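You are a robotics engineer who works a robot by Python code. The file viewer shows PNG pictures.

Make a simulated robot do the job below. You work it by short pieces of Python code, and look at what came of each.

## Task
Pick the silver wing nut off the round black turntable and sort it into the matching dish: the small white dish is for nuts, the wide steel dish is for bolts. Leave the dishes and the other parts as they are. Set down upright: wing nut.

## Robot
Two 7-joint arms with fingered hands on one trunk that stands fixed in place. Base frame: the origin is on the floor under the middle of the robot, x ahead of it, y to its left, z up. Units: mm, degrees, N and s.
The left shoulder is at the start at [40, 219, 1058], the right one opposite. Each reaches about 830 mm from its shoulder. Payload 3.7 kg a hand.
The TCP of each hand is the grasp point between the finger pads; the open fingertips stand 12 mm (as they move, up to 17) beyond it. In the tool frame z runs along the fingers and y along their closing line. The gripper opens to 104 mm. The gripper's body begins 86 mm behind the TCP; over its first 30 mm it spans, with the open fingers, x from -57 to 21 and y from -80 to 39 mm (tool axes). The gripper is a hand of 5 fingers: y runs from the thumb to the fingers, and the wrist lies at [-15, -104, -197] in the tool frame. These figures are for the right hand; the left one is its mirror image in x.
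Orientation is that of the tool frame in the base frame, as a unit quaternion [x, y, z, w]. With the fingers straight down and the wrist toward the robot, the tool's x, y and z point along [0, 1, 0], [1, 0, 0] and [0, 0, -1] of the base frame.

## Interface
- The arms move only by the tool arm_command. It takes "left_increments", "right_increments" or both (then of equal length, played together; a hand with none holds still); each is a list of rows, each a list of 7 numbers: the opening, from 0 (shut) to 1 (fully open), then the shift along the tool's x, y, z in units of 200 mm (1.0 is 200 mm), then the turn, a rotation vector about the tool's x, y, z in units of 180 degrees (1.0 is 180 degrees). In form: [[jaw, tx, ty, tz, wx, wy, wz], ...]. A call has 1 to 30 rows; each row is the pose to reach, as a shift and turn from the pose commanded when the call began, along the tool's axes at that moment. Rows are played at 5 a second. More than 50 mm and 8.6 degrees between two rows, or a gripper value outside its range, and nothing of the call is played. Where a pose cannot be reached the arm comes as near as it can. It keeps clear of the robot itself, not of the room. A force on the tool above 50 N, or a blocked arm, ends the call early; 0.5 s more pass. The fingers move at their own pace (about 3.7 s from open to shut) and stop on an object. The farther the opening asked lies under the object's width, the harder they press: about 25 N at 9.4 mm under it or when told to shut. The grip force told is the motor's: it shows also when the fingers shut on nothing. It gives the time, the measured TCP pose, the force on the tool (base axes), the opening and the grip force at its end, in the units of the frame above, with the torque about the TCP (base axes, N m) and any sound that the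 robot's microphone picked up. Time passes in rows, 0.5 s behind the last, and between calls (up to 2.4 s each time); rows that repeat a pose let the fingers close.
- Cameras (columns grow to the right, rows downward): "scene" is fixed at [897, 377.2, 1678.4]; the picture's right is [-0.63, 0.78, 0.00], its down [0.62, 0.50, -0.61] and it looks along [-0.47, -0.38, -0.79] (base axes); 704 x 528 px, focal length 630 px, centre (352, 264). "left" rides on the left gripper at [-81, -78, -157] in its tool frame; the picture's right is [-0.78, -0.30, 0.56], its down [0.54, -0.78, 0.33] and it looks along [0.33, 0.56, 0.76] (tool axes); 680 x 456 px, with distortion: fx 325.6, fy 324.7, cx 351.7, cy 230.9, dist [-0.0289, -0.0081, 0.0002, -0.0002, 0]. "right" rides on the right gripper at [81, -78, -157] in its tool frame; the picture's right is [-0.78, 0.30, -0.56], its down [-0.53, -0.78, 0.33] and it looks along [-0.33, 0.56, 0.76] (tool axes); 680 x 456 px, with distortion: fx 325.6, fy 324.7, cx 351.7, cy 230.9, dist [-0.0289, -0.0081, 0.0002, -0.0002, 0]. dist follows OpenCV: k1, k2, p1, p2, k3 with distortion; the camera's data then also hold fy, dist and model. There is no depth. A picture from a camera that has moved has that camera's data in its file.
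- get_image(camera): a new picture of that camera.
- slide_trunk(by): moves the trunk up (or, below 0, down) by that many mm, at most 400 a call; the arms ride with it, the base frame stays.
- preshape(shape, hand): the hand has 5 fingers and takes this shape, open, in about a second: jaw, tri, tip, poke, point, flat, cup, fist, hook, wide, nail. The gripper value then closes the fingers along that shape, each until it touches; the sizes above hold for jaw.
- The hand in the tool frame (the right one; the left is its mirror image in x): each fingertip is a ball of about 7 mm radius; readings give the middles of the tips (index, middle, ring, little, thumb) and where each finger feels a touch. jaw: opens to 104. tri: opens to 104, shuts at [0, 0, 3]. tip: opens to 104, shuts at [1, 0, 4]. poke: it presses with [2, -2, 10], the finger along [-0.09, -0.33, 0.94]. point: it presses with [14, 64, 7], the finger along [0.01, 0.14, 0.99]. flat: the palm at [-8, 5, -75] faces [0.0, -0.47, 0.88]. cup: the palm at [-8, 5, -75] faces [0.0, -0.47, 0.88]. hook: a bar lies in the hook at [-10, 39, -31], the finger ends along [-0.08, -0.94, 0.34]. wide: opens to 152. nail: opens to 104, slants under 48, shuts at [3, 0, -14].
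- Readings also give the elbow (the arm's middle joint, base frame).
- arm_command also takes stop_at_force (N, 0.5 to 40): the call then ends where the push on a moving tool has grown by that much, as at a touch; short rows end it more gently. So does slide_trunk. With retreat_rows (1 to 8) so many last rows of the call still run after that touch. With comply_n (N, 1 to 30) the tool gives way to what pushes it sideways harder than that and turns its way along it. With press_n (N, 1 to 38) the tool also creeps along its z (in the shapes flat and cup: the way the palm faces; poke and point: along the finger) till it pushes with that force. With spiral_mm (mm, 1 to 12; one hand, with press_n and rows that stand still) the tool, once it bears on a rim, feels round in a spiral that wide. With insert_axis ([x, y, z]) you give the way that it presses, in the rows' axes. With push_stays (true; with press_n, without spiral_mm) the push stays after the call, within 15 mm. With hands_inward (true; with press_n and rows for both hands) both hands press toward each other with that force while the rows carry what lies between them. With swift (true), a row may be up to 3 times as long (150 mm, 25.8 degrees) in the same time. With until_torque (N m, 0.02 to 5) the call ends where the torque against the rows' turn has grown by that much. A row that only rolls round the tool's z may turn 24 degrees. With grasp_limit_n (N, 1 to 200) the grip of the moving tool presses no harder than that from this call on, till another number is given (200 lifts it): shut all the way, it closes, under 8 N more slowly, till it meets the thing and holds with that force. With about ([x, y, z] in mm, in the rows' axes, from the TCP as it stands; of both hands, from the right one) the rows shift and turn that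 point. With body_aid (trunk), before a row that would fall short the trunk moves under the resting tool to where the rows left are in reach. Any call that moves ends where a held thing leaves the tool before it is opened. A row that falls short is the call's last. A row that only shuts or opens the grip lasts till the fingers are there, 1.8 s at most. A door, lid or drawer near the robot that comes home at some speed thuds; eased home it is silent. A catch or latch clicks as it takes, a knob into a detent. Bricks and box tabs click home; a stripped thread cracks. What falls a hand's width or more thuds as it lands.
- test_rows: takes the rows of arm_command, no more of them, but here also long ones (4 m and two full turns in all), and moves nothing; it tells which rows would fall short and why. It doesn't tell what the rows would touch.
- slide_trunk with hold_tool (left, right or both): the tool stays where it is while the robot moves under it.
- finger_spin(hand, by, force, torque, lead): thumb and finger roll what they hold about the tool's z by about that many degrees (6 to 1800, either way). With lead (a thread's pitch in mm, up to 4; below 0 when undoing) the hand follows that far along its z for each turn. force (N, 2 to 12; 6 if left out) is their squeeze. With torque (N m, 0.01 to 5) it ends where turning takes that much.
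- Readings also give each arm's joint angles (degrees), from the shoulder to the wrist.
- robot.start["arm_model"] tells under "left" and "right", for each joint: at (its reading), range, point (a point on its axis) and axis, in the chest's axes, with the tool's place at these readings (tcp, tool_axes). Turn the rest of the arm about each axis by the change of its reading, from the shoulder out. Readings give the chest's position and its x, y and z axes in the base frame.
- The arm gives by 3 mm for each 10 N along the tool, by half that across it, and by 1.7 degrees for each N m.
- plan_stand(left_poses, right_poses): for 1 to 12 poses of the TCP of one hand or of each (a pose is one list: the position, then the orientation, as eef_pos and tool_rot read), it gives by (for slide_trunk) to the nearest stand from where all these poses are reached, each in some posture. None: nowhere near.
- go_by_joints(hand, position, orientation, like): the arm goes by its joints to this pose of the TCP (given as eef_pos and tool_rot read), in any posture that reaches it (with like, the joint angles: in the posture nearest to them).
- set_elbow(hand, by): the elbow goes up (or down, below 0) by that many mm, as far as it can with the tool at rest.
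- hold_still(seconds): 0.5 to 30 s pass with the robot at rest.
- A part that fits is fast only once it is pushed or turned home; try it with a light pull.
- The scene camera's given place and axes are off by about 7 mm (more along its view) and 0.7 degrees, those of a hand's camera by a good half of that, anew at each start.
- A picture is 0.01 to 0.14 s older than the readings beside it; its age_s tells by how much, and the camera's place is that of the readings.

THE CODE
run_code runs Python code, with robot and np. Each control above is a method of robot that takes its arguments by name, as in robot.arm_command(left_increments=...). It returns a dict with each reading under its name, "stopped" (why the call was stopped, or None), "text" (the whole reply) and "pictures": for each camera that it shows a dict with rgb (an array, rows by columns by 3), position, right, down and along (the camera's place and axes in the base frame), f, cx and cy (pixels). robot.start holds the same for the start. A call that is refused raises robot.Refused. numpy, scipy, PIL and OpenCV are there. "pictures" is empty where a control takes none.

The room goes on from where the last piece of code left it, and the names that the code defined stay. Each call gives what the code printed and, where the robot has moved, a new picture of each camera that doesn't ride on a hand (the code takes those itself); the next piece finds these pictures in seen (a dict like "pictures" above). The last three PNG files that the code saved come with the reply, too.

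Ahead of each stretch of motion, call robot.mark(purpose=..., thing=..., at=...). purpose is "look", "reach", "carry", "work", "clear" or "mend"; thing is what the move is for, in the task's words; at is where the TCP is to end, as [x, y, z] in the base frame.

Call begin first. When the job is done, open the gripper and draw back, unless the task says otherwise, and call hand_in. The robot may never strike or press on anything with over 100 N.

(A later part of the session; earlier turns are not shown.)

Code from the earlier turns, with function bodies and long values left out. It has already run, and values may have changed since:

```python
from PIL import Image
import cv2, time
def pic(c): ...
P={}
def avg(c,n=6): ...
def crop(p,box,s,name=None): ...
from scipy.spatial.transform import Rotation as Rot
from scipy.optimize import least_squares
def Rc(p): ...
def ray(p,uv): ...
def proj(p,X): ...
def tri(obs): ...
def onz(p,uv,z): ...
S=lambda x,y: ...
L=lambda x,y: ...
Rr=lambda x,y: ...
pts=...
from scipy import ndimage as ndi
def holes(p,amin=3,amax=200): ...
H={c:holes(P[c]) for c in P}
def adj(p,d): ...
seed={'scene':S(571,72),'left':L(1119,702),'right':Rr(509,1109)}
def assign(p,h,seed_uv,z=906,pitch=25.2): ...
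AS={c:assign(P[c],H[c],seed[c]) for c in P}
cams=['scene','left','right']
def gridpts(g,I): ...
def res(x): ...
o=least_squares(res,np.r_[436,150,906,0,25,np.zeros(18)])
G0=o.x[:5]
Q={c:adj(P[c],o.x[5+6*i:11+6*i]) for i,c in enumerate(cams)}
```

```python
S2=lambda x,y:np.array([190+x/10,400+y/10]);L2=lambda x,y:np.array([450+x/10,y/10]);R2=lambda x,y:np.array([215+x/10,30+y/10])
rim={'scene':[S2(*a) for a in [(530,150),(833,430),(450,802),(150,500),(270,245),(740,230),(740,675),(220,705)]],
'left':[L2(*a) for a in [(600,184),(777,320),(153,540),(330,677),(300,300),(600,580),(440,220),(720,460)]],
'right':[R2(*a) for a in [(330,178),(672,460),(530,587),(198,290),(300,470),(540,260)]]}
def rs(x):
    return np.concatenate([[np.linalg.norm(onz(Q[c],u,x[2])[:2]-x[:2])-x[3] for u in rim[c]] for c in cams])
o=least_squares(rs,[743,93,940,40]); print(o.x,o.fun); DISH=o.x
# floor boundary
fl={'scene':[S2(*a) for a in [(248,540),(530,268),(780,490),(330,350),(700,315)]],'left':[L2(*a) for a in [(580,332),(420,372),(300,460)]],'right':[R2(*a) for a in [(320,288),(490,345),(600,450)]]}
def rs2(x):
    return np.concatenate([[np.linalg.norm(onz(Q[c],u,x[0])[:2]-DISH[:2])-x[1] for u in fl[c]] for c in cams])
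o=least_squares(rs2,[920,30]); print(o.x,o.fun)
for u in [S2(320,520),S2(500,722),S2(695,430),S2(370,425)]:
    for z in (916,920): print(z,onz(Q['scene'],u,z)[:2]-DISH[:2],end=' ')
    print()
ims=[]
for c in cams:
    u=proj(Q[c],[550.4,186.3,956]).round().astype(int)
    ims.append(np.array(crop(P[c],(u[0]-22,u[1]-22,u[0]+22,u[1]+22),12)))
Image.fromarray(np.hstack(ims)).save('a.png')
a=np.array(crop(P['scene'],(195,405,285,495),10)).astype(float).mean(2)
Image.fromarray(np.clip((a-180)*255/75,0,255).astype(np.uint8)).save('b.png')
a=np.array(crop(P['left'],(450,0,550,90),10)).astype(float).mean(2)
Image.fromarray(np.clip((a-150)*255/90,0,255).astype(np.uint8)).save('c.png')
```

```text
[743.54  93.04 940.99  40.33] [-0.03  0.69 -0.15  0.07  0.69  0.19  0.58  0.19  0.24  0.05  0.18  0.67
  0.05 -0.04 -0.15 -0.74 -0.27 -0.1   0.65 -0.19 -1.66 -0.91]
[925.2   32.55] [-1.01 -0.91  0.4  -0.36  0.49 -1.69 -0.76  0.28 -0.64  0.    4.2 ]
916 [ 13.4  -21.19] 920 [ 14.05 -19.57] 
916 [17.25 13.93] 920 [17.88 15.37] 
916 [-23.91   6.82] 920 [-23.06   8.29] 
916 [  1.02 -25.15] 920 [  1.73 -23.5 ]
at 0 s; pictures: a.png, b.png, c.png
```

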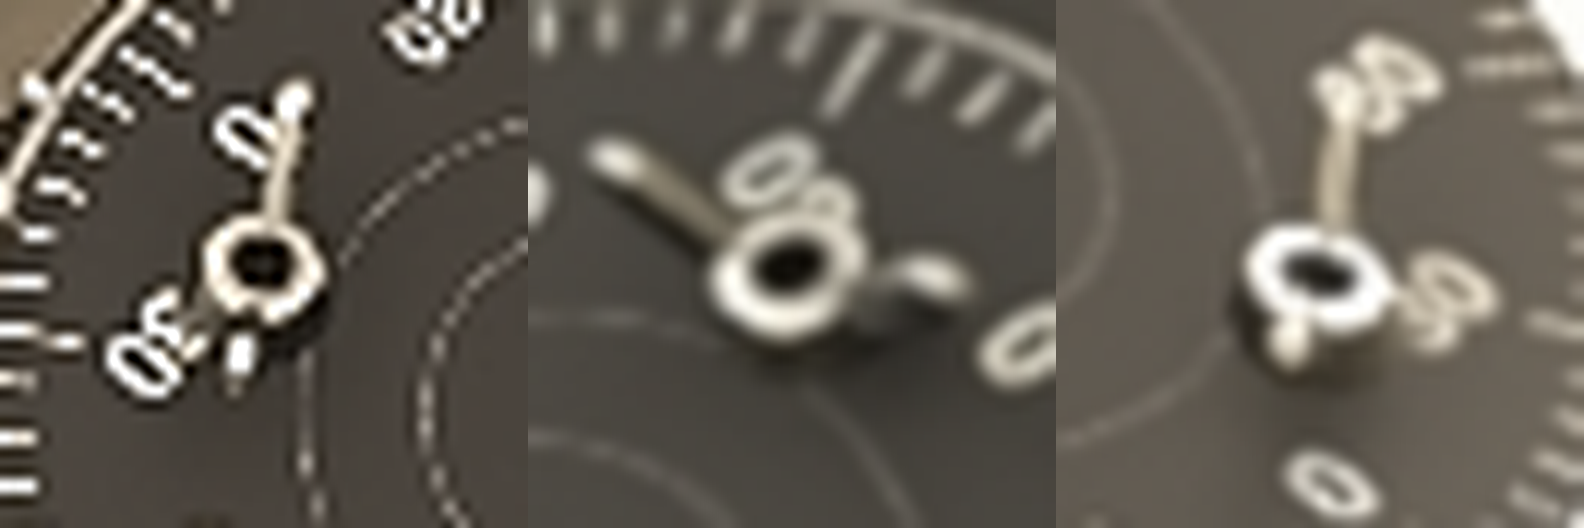

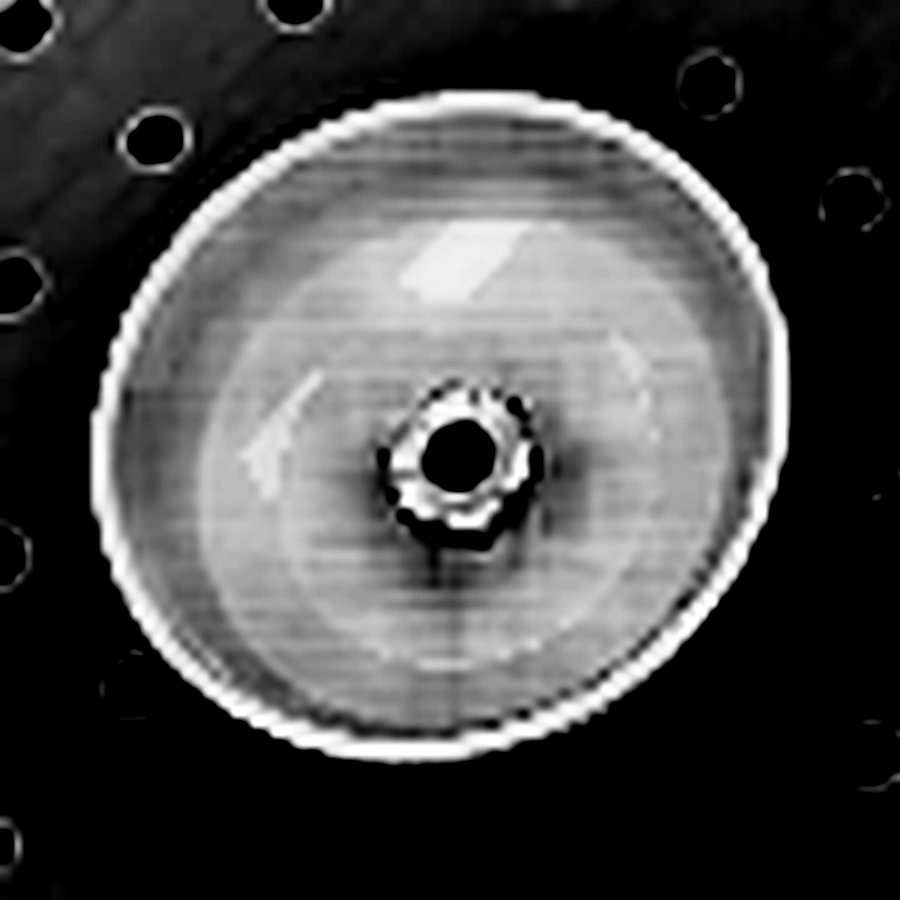

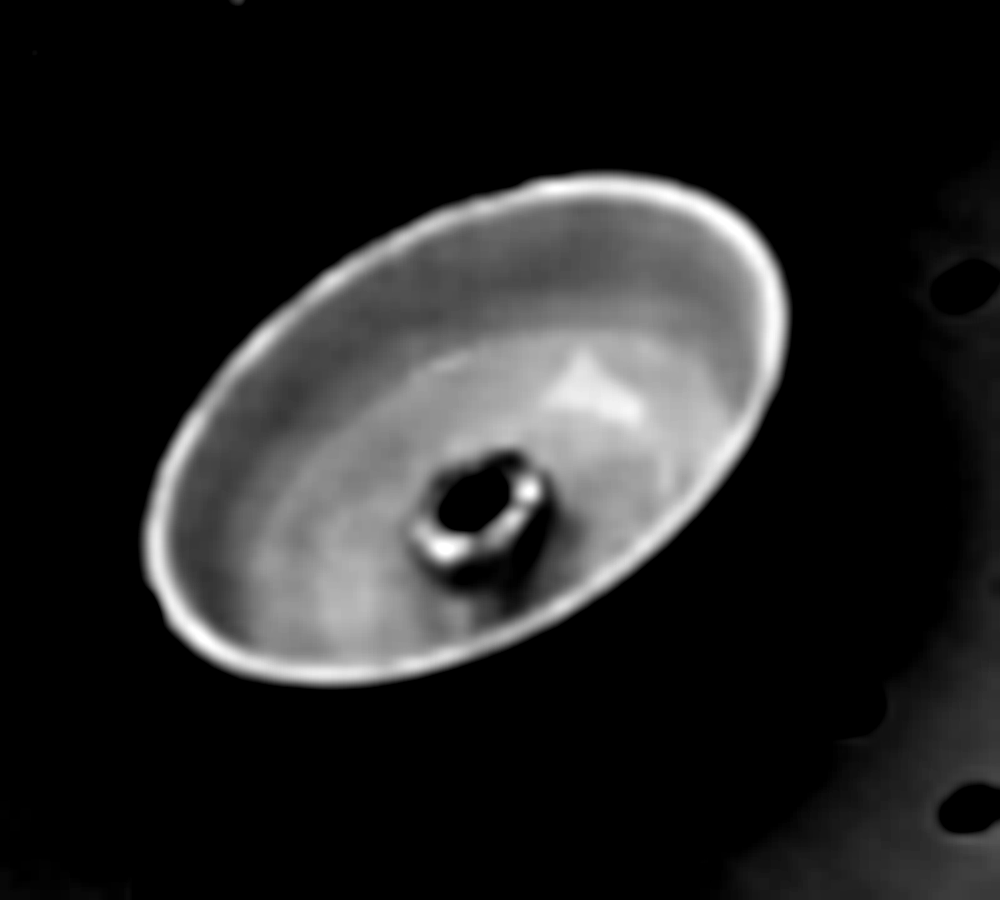

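```python
robot.mark(purpose="reach",thing="silver wing nut",at=[550,186,965])
r=robot.preshape(shape='tip',hand='left'); print(r['text'])
p1=avg('left'); s1=avg('scene')
crop(p1,(0,0,680,456),2,'a.png'); crop(s1,(330,150,704,500),3,'b.png')
```

```text
clock: 0.9
left_eef_pos: [436.5, 318.6, 1132.9]
left_tool_rot: [0.706, 0.708, -0.002, 0.0]
left_force: [1.1, -0.8, 0.0]
left_moment: [0.01, 0.02, 0.01]
left_grip_width: 103.3
left_gripper_force: 0.1
left_shape: tip
left_fingertips: [[-0.1, 57.8, 3.0], [9.0, -4.8, -41.8], [24.6, -7.5, -49.7], [35.7, -8.3, -54.8], [0.5, -58.6, 1.9]]
left_joint angles: [-7.3, 126.8, 34.8, 102.2, 112.9, -70.6, 32.4]
left_elbow: [83.8, 466.4, 1253.2]
right_eef_pos: [353.1, -74.3, 1186.1]
right_tool_rot: [0.707, 0.707, -0.001, -0.001]
right_force: [0.1, -0.3, 0.8]
right_moment: [0.0, 0.0, 0.03]
right_grip_width: 103.9
right_gripper_force: 0.0
right_shape: jaw
right_fingertips: [[5.5, 58.1, 2.7], [-10.4, 59.1, 5.0], [-28.6, 58.3, -0.4], [-42.9, 57.4, -18.8], [-0.1, -58.8, 1.7]]
right_joint angles: [141.9, 30.5, -82.9, 103.8, -73.8, 100.9, -104.3]
right_elbow: [212.9, -362.0, 1281.0]
trunk travel left (down, up): [-295.0, 177.0]
chest position: [0.6, 1.4, 1056.9]
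chest axes: [[1.0, 0.0, -0.0005], [0.0, 1.0, -0.001], [0.0005, 0.001, 1.0]]
at 1 s; pictures: scene, a.png, b.png
```

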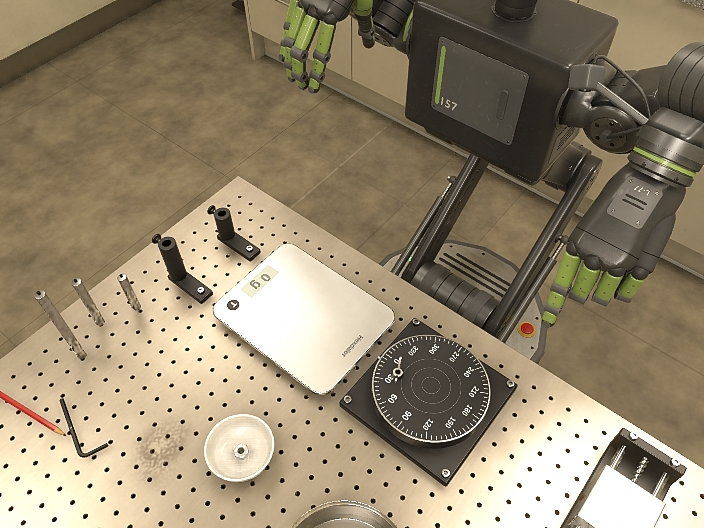

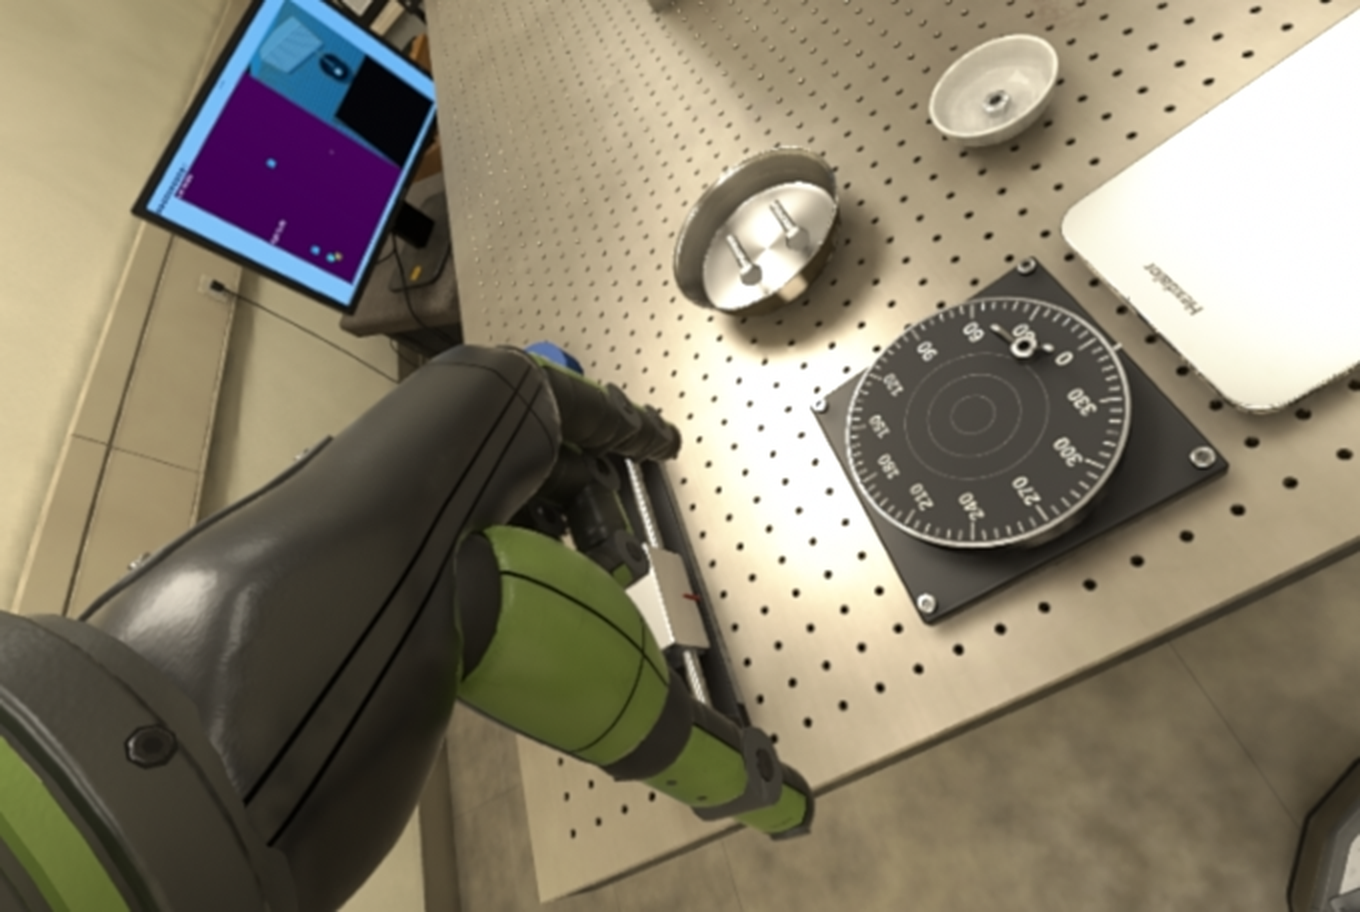

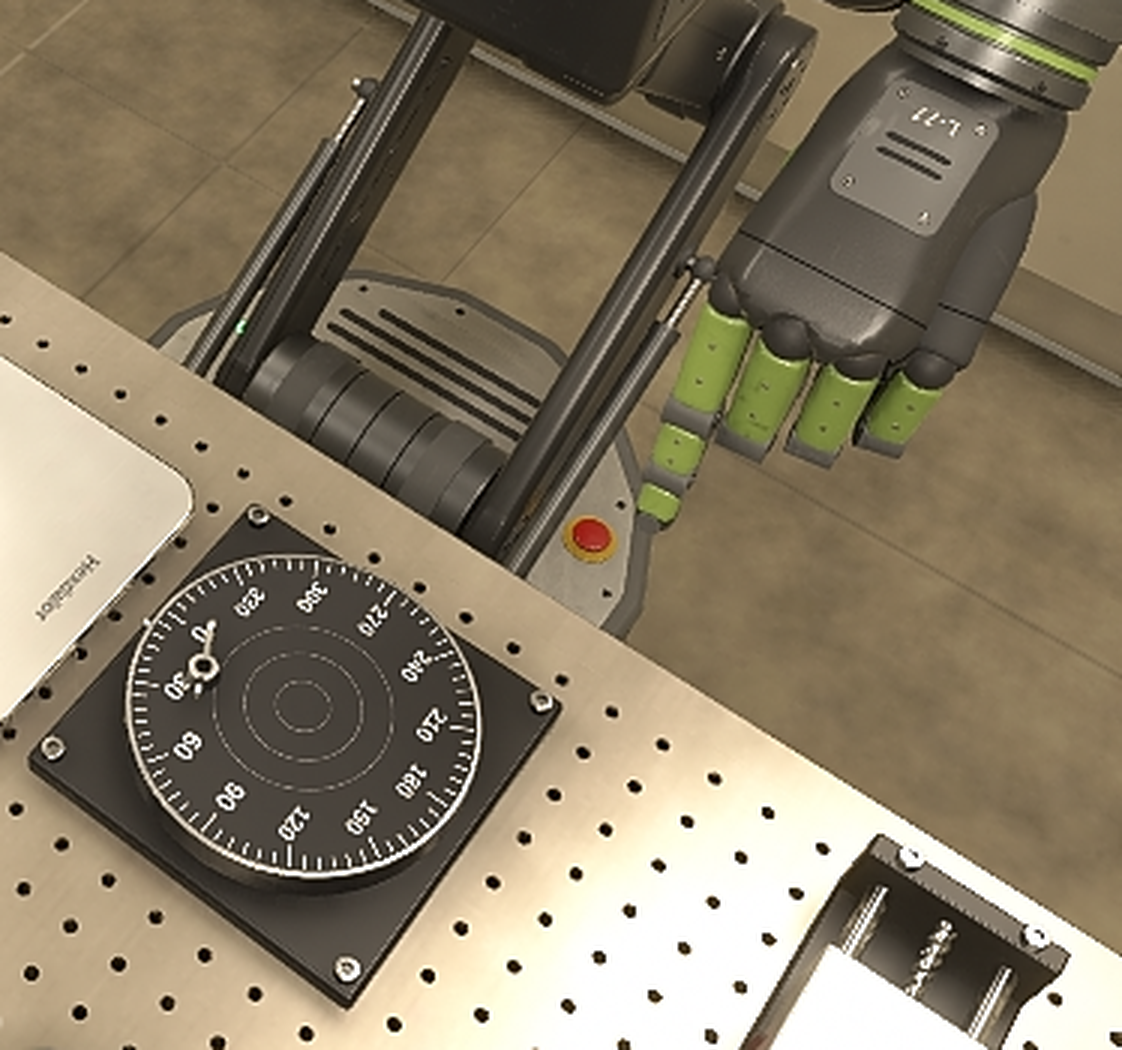

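```python
def Rtool(psi,tilt=0):
    a=np.radians(psi); y=np.array([np.cos(a),np.sin(a),0]); z=np.array([0,0,-1.]); x=np.cross(y,z)
    return Rot.from_matrix(np.c_[x,y,z])*Rot.from_rotvec([np.radians(tilt),0,0])
cmd={'p':np.array(r['left_eef_pos']),'R':Rot.from_quat(r['left_tool_rot'])}
def row(j,p,R):
    return [float(j)]+list(map(float,cmd['R'].inv().apply(np.array(p)-cmd['p'])/200))+list(map(float,(cmd['R'].inv()*R).as_rotvec()/np.pi))
def path(p1,R1,n,j,p0=None,R0=None,ease=True):
    p0=cmd['p'] if p0 is None else np.array(p0,float); R0=cmd['R'] if R0 is None else R0
    w=(R0.inv()*R1).as_rotvec(); out=[]
    for i in range(1,n+1):
        t=i/n; s=(0.4*t+0.6*(3*t*t-2*t**3)) if ease else t
        out.append((j,p0+s*(np.array(p1)-p0),R0*Rot.from_rotvec(s*w)))
    return out
def test(ws): 
    t=robot.test_rows(left_increments=[row(*w) for w in ws]); print(t['text']); return t
def go(ws,**k):
    r=robot.arm_command(left_increments=[row(*w) for w in ws],**k)
    if r['stopped'] is None: cmd['p'],cmd['R']=np.array(ws[-1][1],float),ws[-1][2]
    else: cmd['p'],cmd['R']=np.array(r['left_eef_pos']),Rot.from_quat(r['left_tool_rot'])
    print('\n'.join(l for l in r['text'].split('\n') if not l.startswith(('right_','chest axes')))); print('stopped',r['stopped']); return r
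for psi2 in (-64,-40,-20,0):
    print(psi2)
    test([(0.25,[550,186,1000],Rtool(-64)),(0.25,[550,186,960],Rtool(-64)),(0.25,[550,186,1000],Rtool(-64)),(0.25,[735,100,985],Rtool(psi2)),(0.25,[735,100,935],Rtool(psi2))])
```

```text
-64
left hand would fall short: row 4, 5 (row 4: joint 1, 2 at its end (1 is at the shoulder); short by 153.0 mm and 0.0 degrees; no clear posture reaches the last pose from here; with body_aid the robot looks for a place from which the rows are in reach)
left fingertips at the last pose, as now bent (base frame): [[760.0, 46.0, 932.0], [741.0, 106.0, 977.0], [754.0, 117.0, 985.0], [763.0, 122.0, 990.0], [709.0, 152.0, 933.0]]
-40
left hand would fall short: row 4, 5 (row 4: joint 1, 2 at its end (1 is at the shoulder); short by 143.0 mm and 16.0 degrees; no clear posture reaches the last pose from here; it does with the tool turned by [3.0, -30.0, 0.0] degrees about the base axes; with body_aid the robot looks for a place from which the rows are in reach)
left fingertips at the last pose, as now bent (base frame): [[779.0, 60.0, 932.0], [738.0, 108.0, 977.0], [745.0, 123.0, 985.0], [751.0, 132.0, 990.0], [690.0, 137.0, 933.0]]
-20
left hand would fall short: row 4, 5 (row 4: joint 1, 2 at its end (1 is at the shoulder); short by 134.0 mm and 29.0 degrees; another posture of the arm reaches the last pose; with body_aid the robot looks for a place from which the rows are in reach)
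left fingertips at the last pose, as now bent (base frame): [[789.0, 78.0, 932.0], [734.0, 108.0, 977.0], [736.0, 125.0, 985.0], [739.0, 135.0, 990.0], [680.0, 119.0, 933.0]]
0
left hand would fall short: row 4, 5 (row 4: joint 1, 2 at its end (1 is at the shoulder); short by 129.0 mm and 40.0 degrees; another posture of the arm reaches the last pose; with body_aid the robot looks for a place from which the rows are in reach)
left fingertips at the last pose, as now bent (base frame): [[793.0, 97.0, 932.0], [731.0, 107.0, 977.0], [727.0, 123.0, 985.0], [726.0, 134.0, 990.0], [676.0, 99.0, 933.0]]
at 1 s; pictures: scene
```

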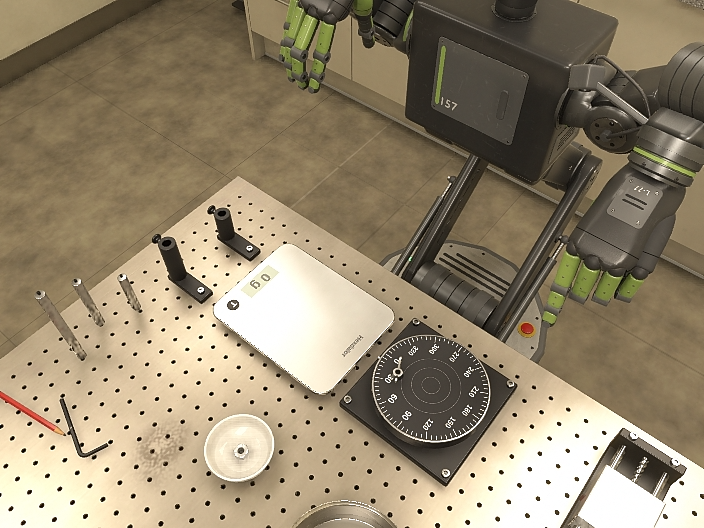

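```python
AM=robot.start['arm_model']['left']
chest=np.array(r['chest position'])
def fk(q,ch=None):
    ch=chest if ch is None else ch
    T=np.eye(4); pts_=[]
    for i in range(7):
        a=np.array(AM['axis'][i]);a/=np.linalg.norm(a); p=np.array(AM['point'][i])
        pts_.append(T[:3,:3]@p+T[:3,3]+ch)
        Rm=Rot.from_rotvec(a*np.radians(q[i]-AM['at'][i])).as_matrix()
        M=np.eye(4); M[:3,:3]=Rm; M[:3,3]=p-Rm@p; T=T@M
    return T[:3,:3]@np.array(AM['tcp'])+T[:3,3]+ch, Rot.from_matrix(T[:3,:3]@np.array(AM['tool_axes']).T), np.array(pts_)
q0=np.array(r['left_joint angles']); print(fk(q0))
lo,hi=np.array(AM['range']).T
def ik(p,R,qs,w=0.02,ch=None):
    def f(q):
        a,b,_=fk(q,ch); return np.r_[a-p,np.degrees((R.inv()*b).as_rotvec())*3,w*(q-qs)]
    o=least_squares(f,np.clip(qs,lo+3.1,hi-3.1),bounds=(lo+3,hi-3)); return o.x,np.linalg.norm(o.fun[:6])
for name,p,R in [('hover',[550,186,1000],Rtool(-64)),('grasp',[550,186,960],Rtool(-64))]+[('dish%d t%d z%d'%(a,t,z),[735,100,z],Rtool(a,t)) for a in(-40,-20,0) for t in (0,-15) for z in (975,935)]:
    for qs in ([70,30,-60,70,0,0,0],[70,30,-60,70,150,-60,30]):
        q,e=ik(np.array(p),R,np.array(qs,float)); print(name,q.round(0),round(e,1),fk(q)[2][3].round(0))
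print(ik(np.array([550,186,1000]),Rtool(-64),q0))
```

```text
(array([ 436.39,  318.24, 1132.54]), Rotation.from_matrix(array([[-0.,  1.,  0.],
                            [ 1.,  0., -0.],
                            [-0.,  0., -1.]])), array([[  40.1 ,  151.  , 1057.7 ],
       [  40.1 ,  219.5 , 1057.7 ],
       [  47.31,  295.64, 1114.32],
       [  81.5 ,  466.5 , 1253.43],
       [ 165.13,  433.49, 1286.73],
       [ 331.65,  333.3 , 1329.6 ],
       [ 364.86,  333.25, 1285.71]]))
hover [ 81.  36. -45.  77.  90. -93. -26.] 0.0 [ 303.  397. 1031.]
hover [ 95.  43. -71.  77. 106. -80. -28.] 0.0 [ 283.  423. 1085.]
grasp [ 76.  39. -47.  80.  90. -89. -27.] 0.0 [ 293.  406. 1011.]
grasp [ 90.  45. -72.  80. 105. -76. -28.] 0.0 [ 278.  430. 1066.]
dish-40 t0 z975 [ 97.  -2. -23.   8.  45. -69. -35.] 15.3 [ 352.  199. 1113.]
dish-40 t0 z975 [100.  -0. -92.   8. 113. -65. -34.] 15.3 [ 352.  199. 1113.]
dish-40 t0 z935 [ 93.  -2. -23.   8.  44. -67. -37.] 11.7 [ 355.  198. 1094.]
dish-40 t0 z935 [ 97.  -0. -92.   8. 113. -62. -36.] 11.7 [ 355.  199. 1094.]
dish-40 t-15 z975 [ 84.   8. -32.  35.  60. -66. -28.] 0.0 [ 356.  254. 1039.]
dish-40 t-15 z975 [ 96.  16. -84.  35. 108. -51. -27.] 0.0 [ 349.  287. 1093.]
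dish-40 t-15 z935 [ 79.  10. -34.  38.  62. -63. -28.] 0.0 [ 352.  261. 1013.]
dish-40 t-15 z935 [ 92.  17. -84.  38. 107. -47. -26.] 0.0 [ 349.  295. 1072.]
dish-20 t0 z975 [ 97.  -5. -28.   8.  37. -67. -12.] 3.2 [ 351.  184. 1116.]
dish-20 t0 z975 [101.  -3. -99.   8. 108. -62. -10.] 3.2 [ 351.  184. 1117.]
dish-20 t0 z935 [ 91.  -3. -32.  15.  39. -67. -10.] 0.1 [ 356.  193. 1080.]
dish-20 t0 z935 [  98.    0. -100.   15.  105.  -59.   -7.] 0.1 [ 355.  202. 1100.]
dish-20 t-15 z975 [ 81.  13. -45.  52.  47. -64.   7.] 0.0 [ 351.  275. 1022.]
dish-20 t-15 z975 [100.  20. -94.  52.  84. -45.  18.] 0.0 [ 341.  307. 1109.]
dish-20 t-15 z935 [ 77.  14. -47.  54.  47. -60.   9.] 0.0 [ 346.  282. 1000.]
dish-20 t-15 z935 [ 96.  20. -94.  54.  79. -42.  21.] 0.0 [ 343.  312. 1087.]
dish0 t0 z975 [ 95.  -6. -36.  15.  29. -71.  15.] 0.1 [ 352.  176. 1103.]
dish0 t0 z975 [ 103.   -3. -107.   15.   99.  -63.   19.] 0.1 [ 349.  183. 1123.]
dish0 t0 z935 [ 88.  -2. -39.  25.  30. -72.  19.] 0.0 [ 357.  194. 1061.]
dish0 t0 z935 [ 101.    2. -107.   25.   94.  -59.   26.] 0.0 [ 353.  209. 1112.]
dish0 t-15 z975 [ 80.   8. -45.  55.  26. -73.  31.] 0.0 [ 354.  250. 1015.]
dish0 t-15 z975 [102.  16. -98.  55.  65. -55.  51.] 0.0 [ 345.  285. 1121.]
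dish0 t-15 z935 [ 75.   9. -46.  57.  24. -70.  33.] 0.0 [349. 255. 990.]
dish0 t-15 z935 [ 97.  16. -96.  57.  59. -53.  54.] 0.0 [ 348.  290. 1095.]
(array([-57.51, 138.41,  62.46,  77.17, 136.81, -60.98, -39.79]), np.float64(0.025057707985413687))
at 1 s; pictures: none, as the robot has not moved
```

```python
HOV=np.array([548,200,1045.])
for qs in ([70,30,-40,70,90,-80,-20],[85,40,-60,77,95,-88,-27],[100,50,-80,77,105,-80,-27]):
    qh,e=ik(HOV,Rtool(-60),np.array(qs,float)); print(qh.round(0),e)
    for t in np.linspace(0,1,9):
        a,b,pp=fk(q0+t*(qh-q0)); print('  ',a.round(0),b.apply([0,0,1]).round(2),pp[3].round(0))
```

```text
[ 86.  36. -42.  75.  88. -98. -22.] 0.0028847252759654466
   [ 436.  318. 1133.] [ 0. -0. -1.] [  81.  467. 1253.]
   [ 420.  404. 1134.] [ 0.06 -0.08 -0.99] [  47.  502. 1203.]
   [ 409.  460. 1108.] [ 0.08 -0.18 -0.98] [  36.  526. 1142.]
   [ 414.  481. 1066.] [ 0.07 -0.27 -0.96] [  50.  536. 1082.]
   [ 437.  466. 1025.] [ 0.04 -0.34 -0.94] [  87.  533. 1032.]
   [ 472.  422. 1000.] [-0.02 -0.36 -0.93] [ 141.  516. 1001.]
   [508. 355. 997.] [-0.06 -0.31 -0.95] [202. 486. 994.]
   [ 535.  278. 1013.] [-0.07 -0.19 -0.98] [ 260.  444. 1013.]
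   [ 548.  200. 1045.] [ 0. -0. -1.] [ 306.  394. 1053.]
[ 92.  40. -56.  75.  98. -91. -23.] 0.0011398831795868761
   [ 436.  318. 1133.] [ 0. -0. -1.] [  81.  467. 1253.]
   [ 420.  403. 1133.] [ 0.05 -0.1  -0.99] [  45.  501. 1205.]
   [ 409.  457. 1105.] [ 0.08 -0.2  -0.98] [  32.  525. 1147.]
   [ 415.  475. 1064.] [ 0.07 -0.31 -0.95] [  45.  536. 1089.]
   [ 440.  457. 1025.] [ 0.03 -0.38 -0.93] [  81.  534. 1042.]
   [ 475.  410. 1002.] [-0.02 -0.39 -0.92] [ 134.  520. 1015.]
   [ 509.  344. 1000.] [-0.07 -0.33 -0.94] [ 194.  494. 1012.]
   [ 535.  270. 1016.] [-0.07 -0.2  -0.98] [ 250.  457. 1035.]
   [ 548.  200. 1045.] [ 0. -0. -1.] [ 293.  411. 1079.]
[103.  44. -76.  75. 110. -81. -25.] 0.0015376054599308782
   [ 436.  318. 1133.] [ 0. -0. -1.] [  81.  467. 1253.]
   [ 419.  403. 1130.] [ 0.05 -0.11 -0.99] [  42.  500. 1207.]
   [ 409.  454. 1100.] [ 0.08 -0.24 -0.97] [  27.  524. 1149.]
   [ 418.  467. 1058.] [ 0.07 -0.36 -0.93] [  40.  535. 1093.]
   [ 445.  442. 1021.] [ 0.03 -0.44 -0.9 ] [  77.  535. 1050.]
   [ 480.  390. 1002.] [-0.03 -0.45 -0.89] [ 130.  523. 1029.]
   [ 512.  323. 1002.] [-0.08 -0.37 -0.92] [ 188.  500. 1034.]
   [ 535.  255. 1018.] [-0.08 -0.22 -0.97] [ 240.  467. 1066.]
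   [ 548.  200. 1045.] [ 0. -0. -1.] [ 275.  425. 1119.]
at 1 s; pictures: none, as the robot has not moved
```

```python
for u in [(622,428),(686,468),(612,466),(664,503)]:
    print([onz(Q['scene'],np.array(u,float),z).round(0) for z in (920,950,980)])
for u in [(325,272),(343,277),(353,324),(338,325),(372,355)]:
    print('L',[onz(Q['left'],np.array(u,float),z).round(0) for z in (920,950,980)])
HOV=np.array([540,210,1090.])
qh,e=ik(HOV,Rtool(-50),np.array([92,42,-66,77,100,-88,-20.])); print(qh.round(0),e)
for t in np.linspace(0,1,9):
    a,b,pp=fk(q0+t*(qh-q0)); print('  ',a.round(0),(a+b.apply([0,58,10])).round(0),(a+b.apply([0,-58,10])).round(0),pp[3].round(0))
```

```text
[array([421., 442., 920.]), array([439., 439., 950.]), array([458., 437., 980.])]
[array([420., 523., 920.]), array([439., 518., 950.]), array([457., 512., 980.])]
[array([474., 453., 920.]), array([490., 450., 950.]), array([506., 447., 980.])]
[array([477., 519., 920.]), array([493., 513., 950.]), array([509., 508., 980.])]
L [array([600., 468., 920.]), array([580., 449., 950.]), array([561., 431., 980.])]
L [array([575., 441., 920.]), array([558., 425., 950.]), array([541., 408., 980.])]
L [array([506., 449., 920.]), array([494., 432., 950.]), array([482., 415., 980.])]
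L [array([515., 472., 920.]), array([503., 453., 950.]), array([490., 434., 980.])]
L [array([458., 437., 920.]), array([450., 421., 950.]), array([442., 405., 980.])]
[101.  43. -63.  76.  99. -90. -12.] 0.0015698994738394623
   [ 436.  318. 1133.] [ 494.  318. 1123.] [ 378.  318. 1122.] [  81.  467. 1253.]
   [ 418.  403. 1136.] [ 477.  408. 1129.] [ 361.  396. 1123.] [  42.  500. 1206.]
   [ 407.  456. 1112.] [ 465.  462. 1106.] [ 350.  446. 1099.] [  28.  524. 1149.]
   [ 413.  473. 1075.] [ 472.  474. 1069.] [ 357.  464. 1062.] [  41.  535. 1093.]
   [ 439.  454. 1042.] [ 497.  447. 1038.] [ 382.  452. 1029.] [  78.  535. 1049.]
   [ 474.  406. 1027.] [ 530.  389. 1024.] [ 417.  415. 1012.] [ 132.  522. 1027.]
   [ 507.  342. 1032.] [ 558.  313. 1030.] [ 454.  363. 1017.] [ 191.  498. 1032.]
   [ 530.  272. 1055.] [ 574.  234. 1051.] [ 484.  306. 1040.] [ 243.  464. 1063.]
   [ 540.  210. 1090.] [ 577.  166. 1080.] [ 503.  254. 1080.] [ 279.  421. 1116.]
at 1 s; pictures: none, as the robot has not moved
```

```python
robot.mark(purpose="reach",thing="silver wing nut",at=[555,189,963])
r=robot.go_by_joints(hand='left',position=HOV.tolist(),orientation=Rtool(-50).as_quat().tolist(),like=qh.tolist())
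print(r['text'])
cmd['p'],cmd['R']=HOV.copy(),Rtool(-50)
VIEWS=[(robot.start,P['left'])]
p2=avg('left'); VIEWS.append((r,p2))
crop(p2,(0,0,680,456),2,'a.png')
for psi2 in (-20,0):
    test([(0.25,[555,189,1000],Rtool(-64)),(0.25,[555,189,960],Rtool(-64)),(0.25,[555,189,1000],Rtool(-64)),(0.25,[727,103,975],Rtool(psi2)),(0.25,[727,103,935],Rtool(psi2))])
```

```text
clock: 5.7
left_eef_pos: [539.0, 209.8, 1089.7]
left_tool_rot: [0.94, 0.342, 0.0, 0.001]
left_force: [-0.3, 0.1, -0.3]
left_moment: [-0.03, 0.04, 0.0]
left_grip_width: 104.0
left_gripper_force: 0.0
left_shape: tip
left_fingertips: [[0.7, 58.4, 2.2], [9.3, -3.5, -46.3], [25.0, -6.5, -54.3], [35.9, -7.3, -61.1], [-0.2, -60.5, 2.4]]
left_joint angles: [100.2, 42.1, -60.1, 76.3, 97.4, -91.1, -11.2]
left_elbow: [279.8, 419.9, 1111.1]
right_eef_pos: [352.6, -73.5, 1186.8]
right_tool_rot: [0.707, 0.707, -0.001, -0.001]
right_force: [-0.1, 0.1, -1.0]
right_moment: [0.01, -0.02, -0.02]
right_grip_width: 103.9
right_gripper_force: 0.0
right_shape: jaw
right_fingertips: [[5.5, 58.1, 2.7], [-10.4, 59.1, 5.0], [-28.6, 58.3, -0.4], [-42.9, 57.4, -18.8], [-0.1, -58.8, 1.7]]
right_joint angles: [142.0, 30.5, -82.9, 103.9, -73.7, 100.9, -104.3]
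right_elbow: [209.6, -362.7, 1281.4]
trunk travel left (down, up): [-295.0, 177.0]
chest position: [2.5, 1.7, 1056.4]
chest axes: [[1.0, 0.0, -0.0015], [0.0, 1.0, -0.0007], [0.0015, 0.0007, 1.0]]
every row is in reach
left fingertips at the last pose, as now bent (base frame): [[782.0, 83.0, 933.0], [726.0, 113.0, 982.0], [729.0, 129.0, 990.0], [732.0, 140.0, 996.0], [671.0, 124.0, 933.0]]
every row is in reach
left fingertips at the last pose, as now bent (base frame): [[785.0, 103.0, 933.0], [723.0, 112.0, 982.0], [720.0, 128.0, 990.0], [719.0, 139.0, 996.0], [667.0, 103.0, 933.0]]
at 6 s; pictures: scene, a.png
```

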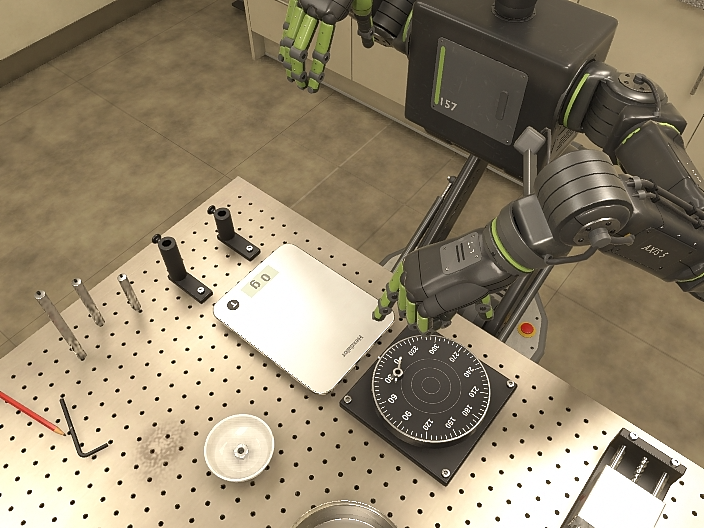

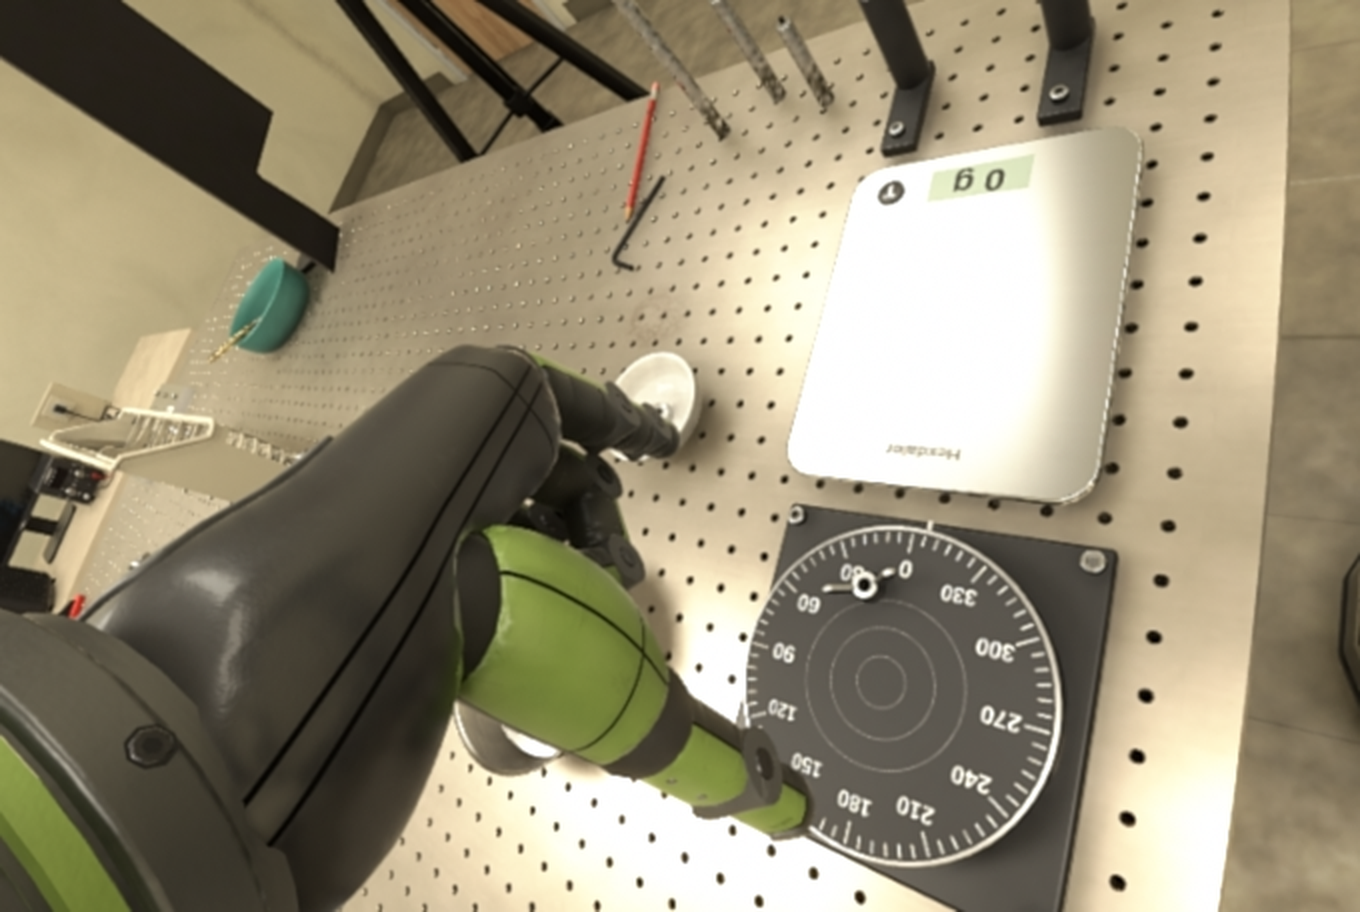

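```python
ws=path([555,188.5,990],Rtool(-64),13,0.23)
r=go(ws)
p3=avg('left'); VIEWS.append((r,p3)); s3=avg('scene'); r3=avg('right')
crop(p3,(0,0,680,456),2,'a.png'); crop(p3,(290,210,450,370),7,'b.png'); crop(r3,(0,0,240,160),5,'c.png')
```

```text
clock: 8.8
left_eef_pos: [556.5, 187.6, 989.5]
left_tool_rot: [0.974, 0.225, -0.003, -0.002]
left_force: [0.5, -1.0, -0.2]
left_moment: [0.02, 0.02, 0.04]
left_grip_width: 23.5
left_gripper_force: 0.1
left_shape: tip
left_fingertips: [[-0.1, 18.1, 4.8], [9.3, -3.5, -46.3], [25.0, -6.5, -54.3], [35.9, -7.3, -61.1], [0.3, -19.9, 3.4]]
left_joint angles: [87.6, 40.6, -59.5, 76.2, 98.7, -85.1, -27.4]
left_elbow: [290.8, 413.1, 1055.9]
left joints allow a turn about the tool's z of: [50.0, -180.0]
trunk travel left (down, up): [-295.0, 177.0]
chest position: [2.7, 1.6, 1056.4]
stopped None
at 9 s; pictures: scene, a.png, b.png, c.png
```

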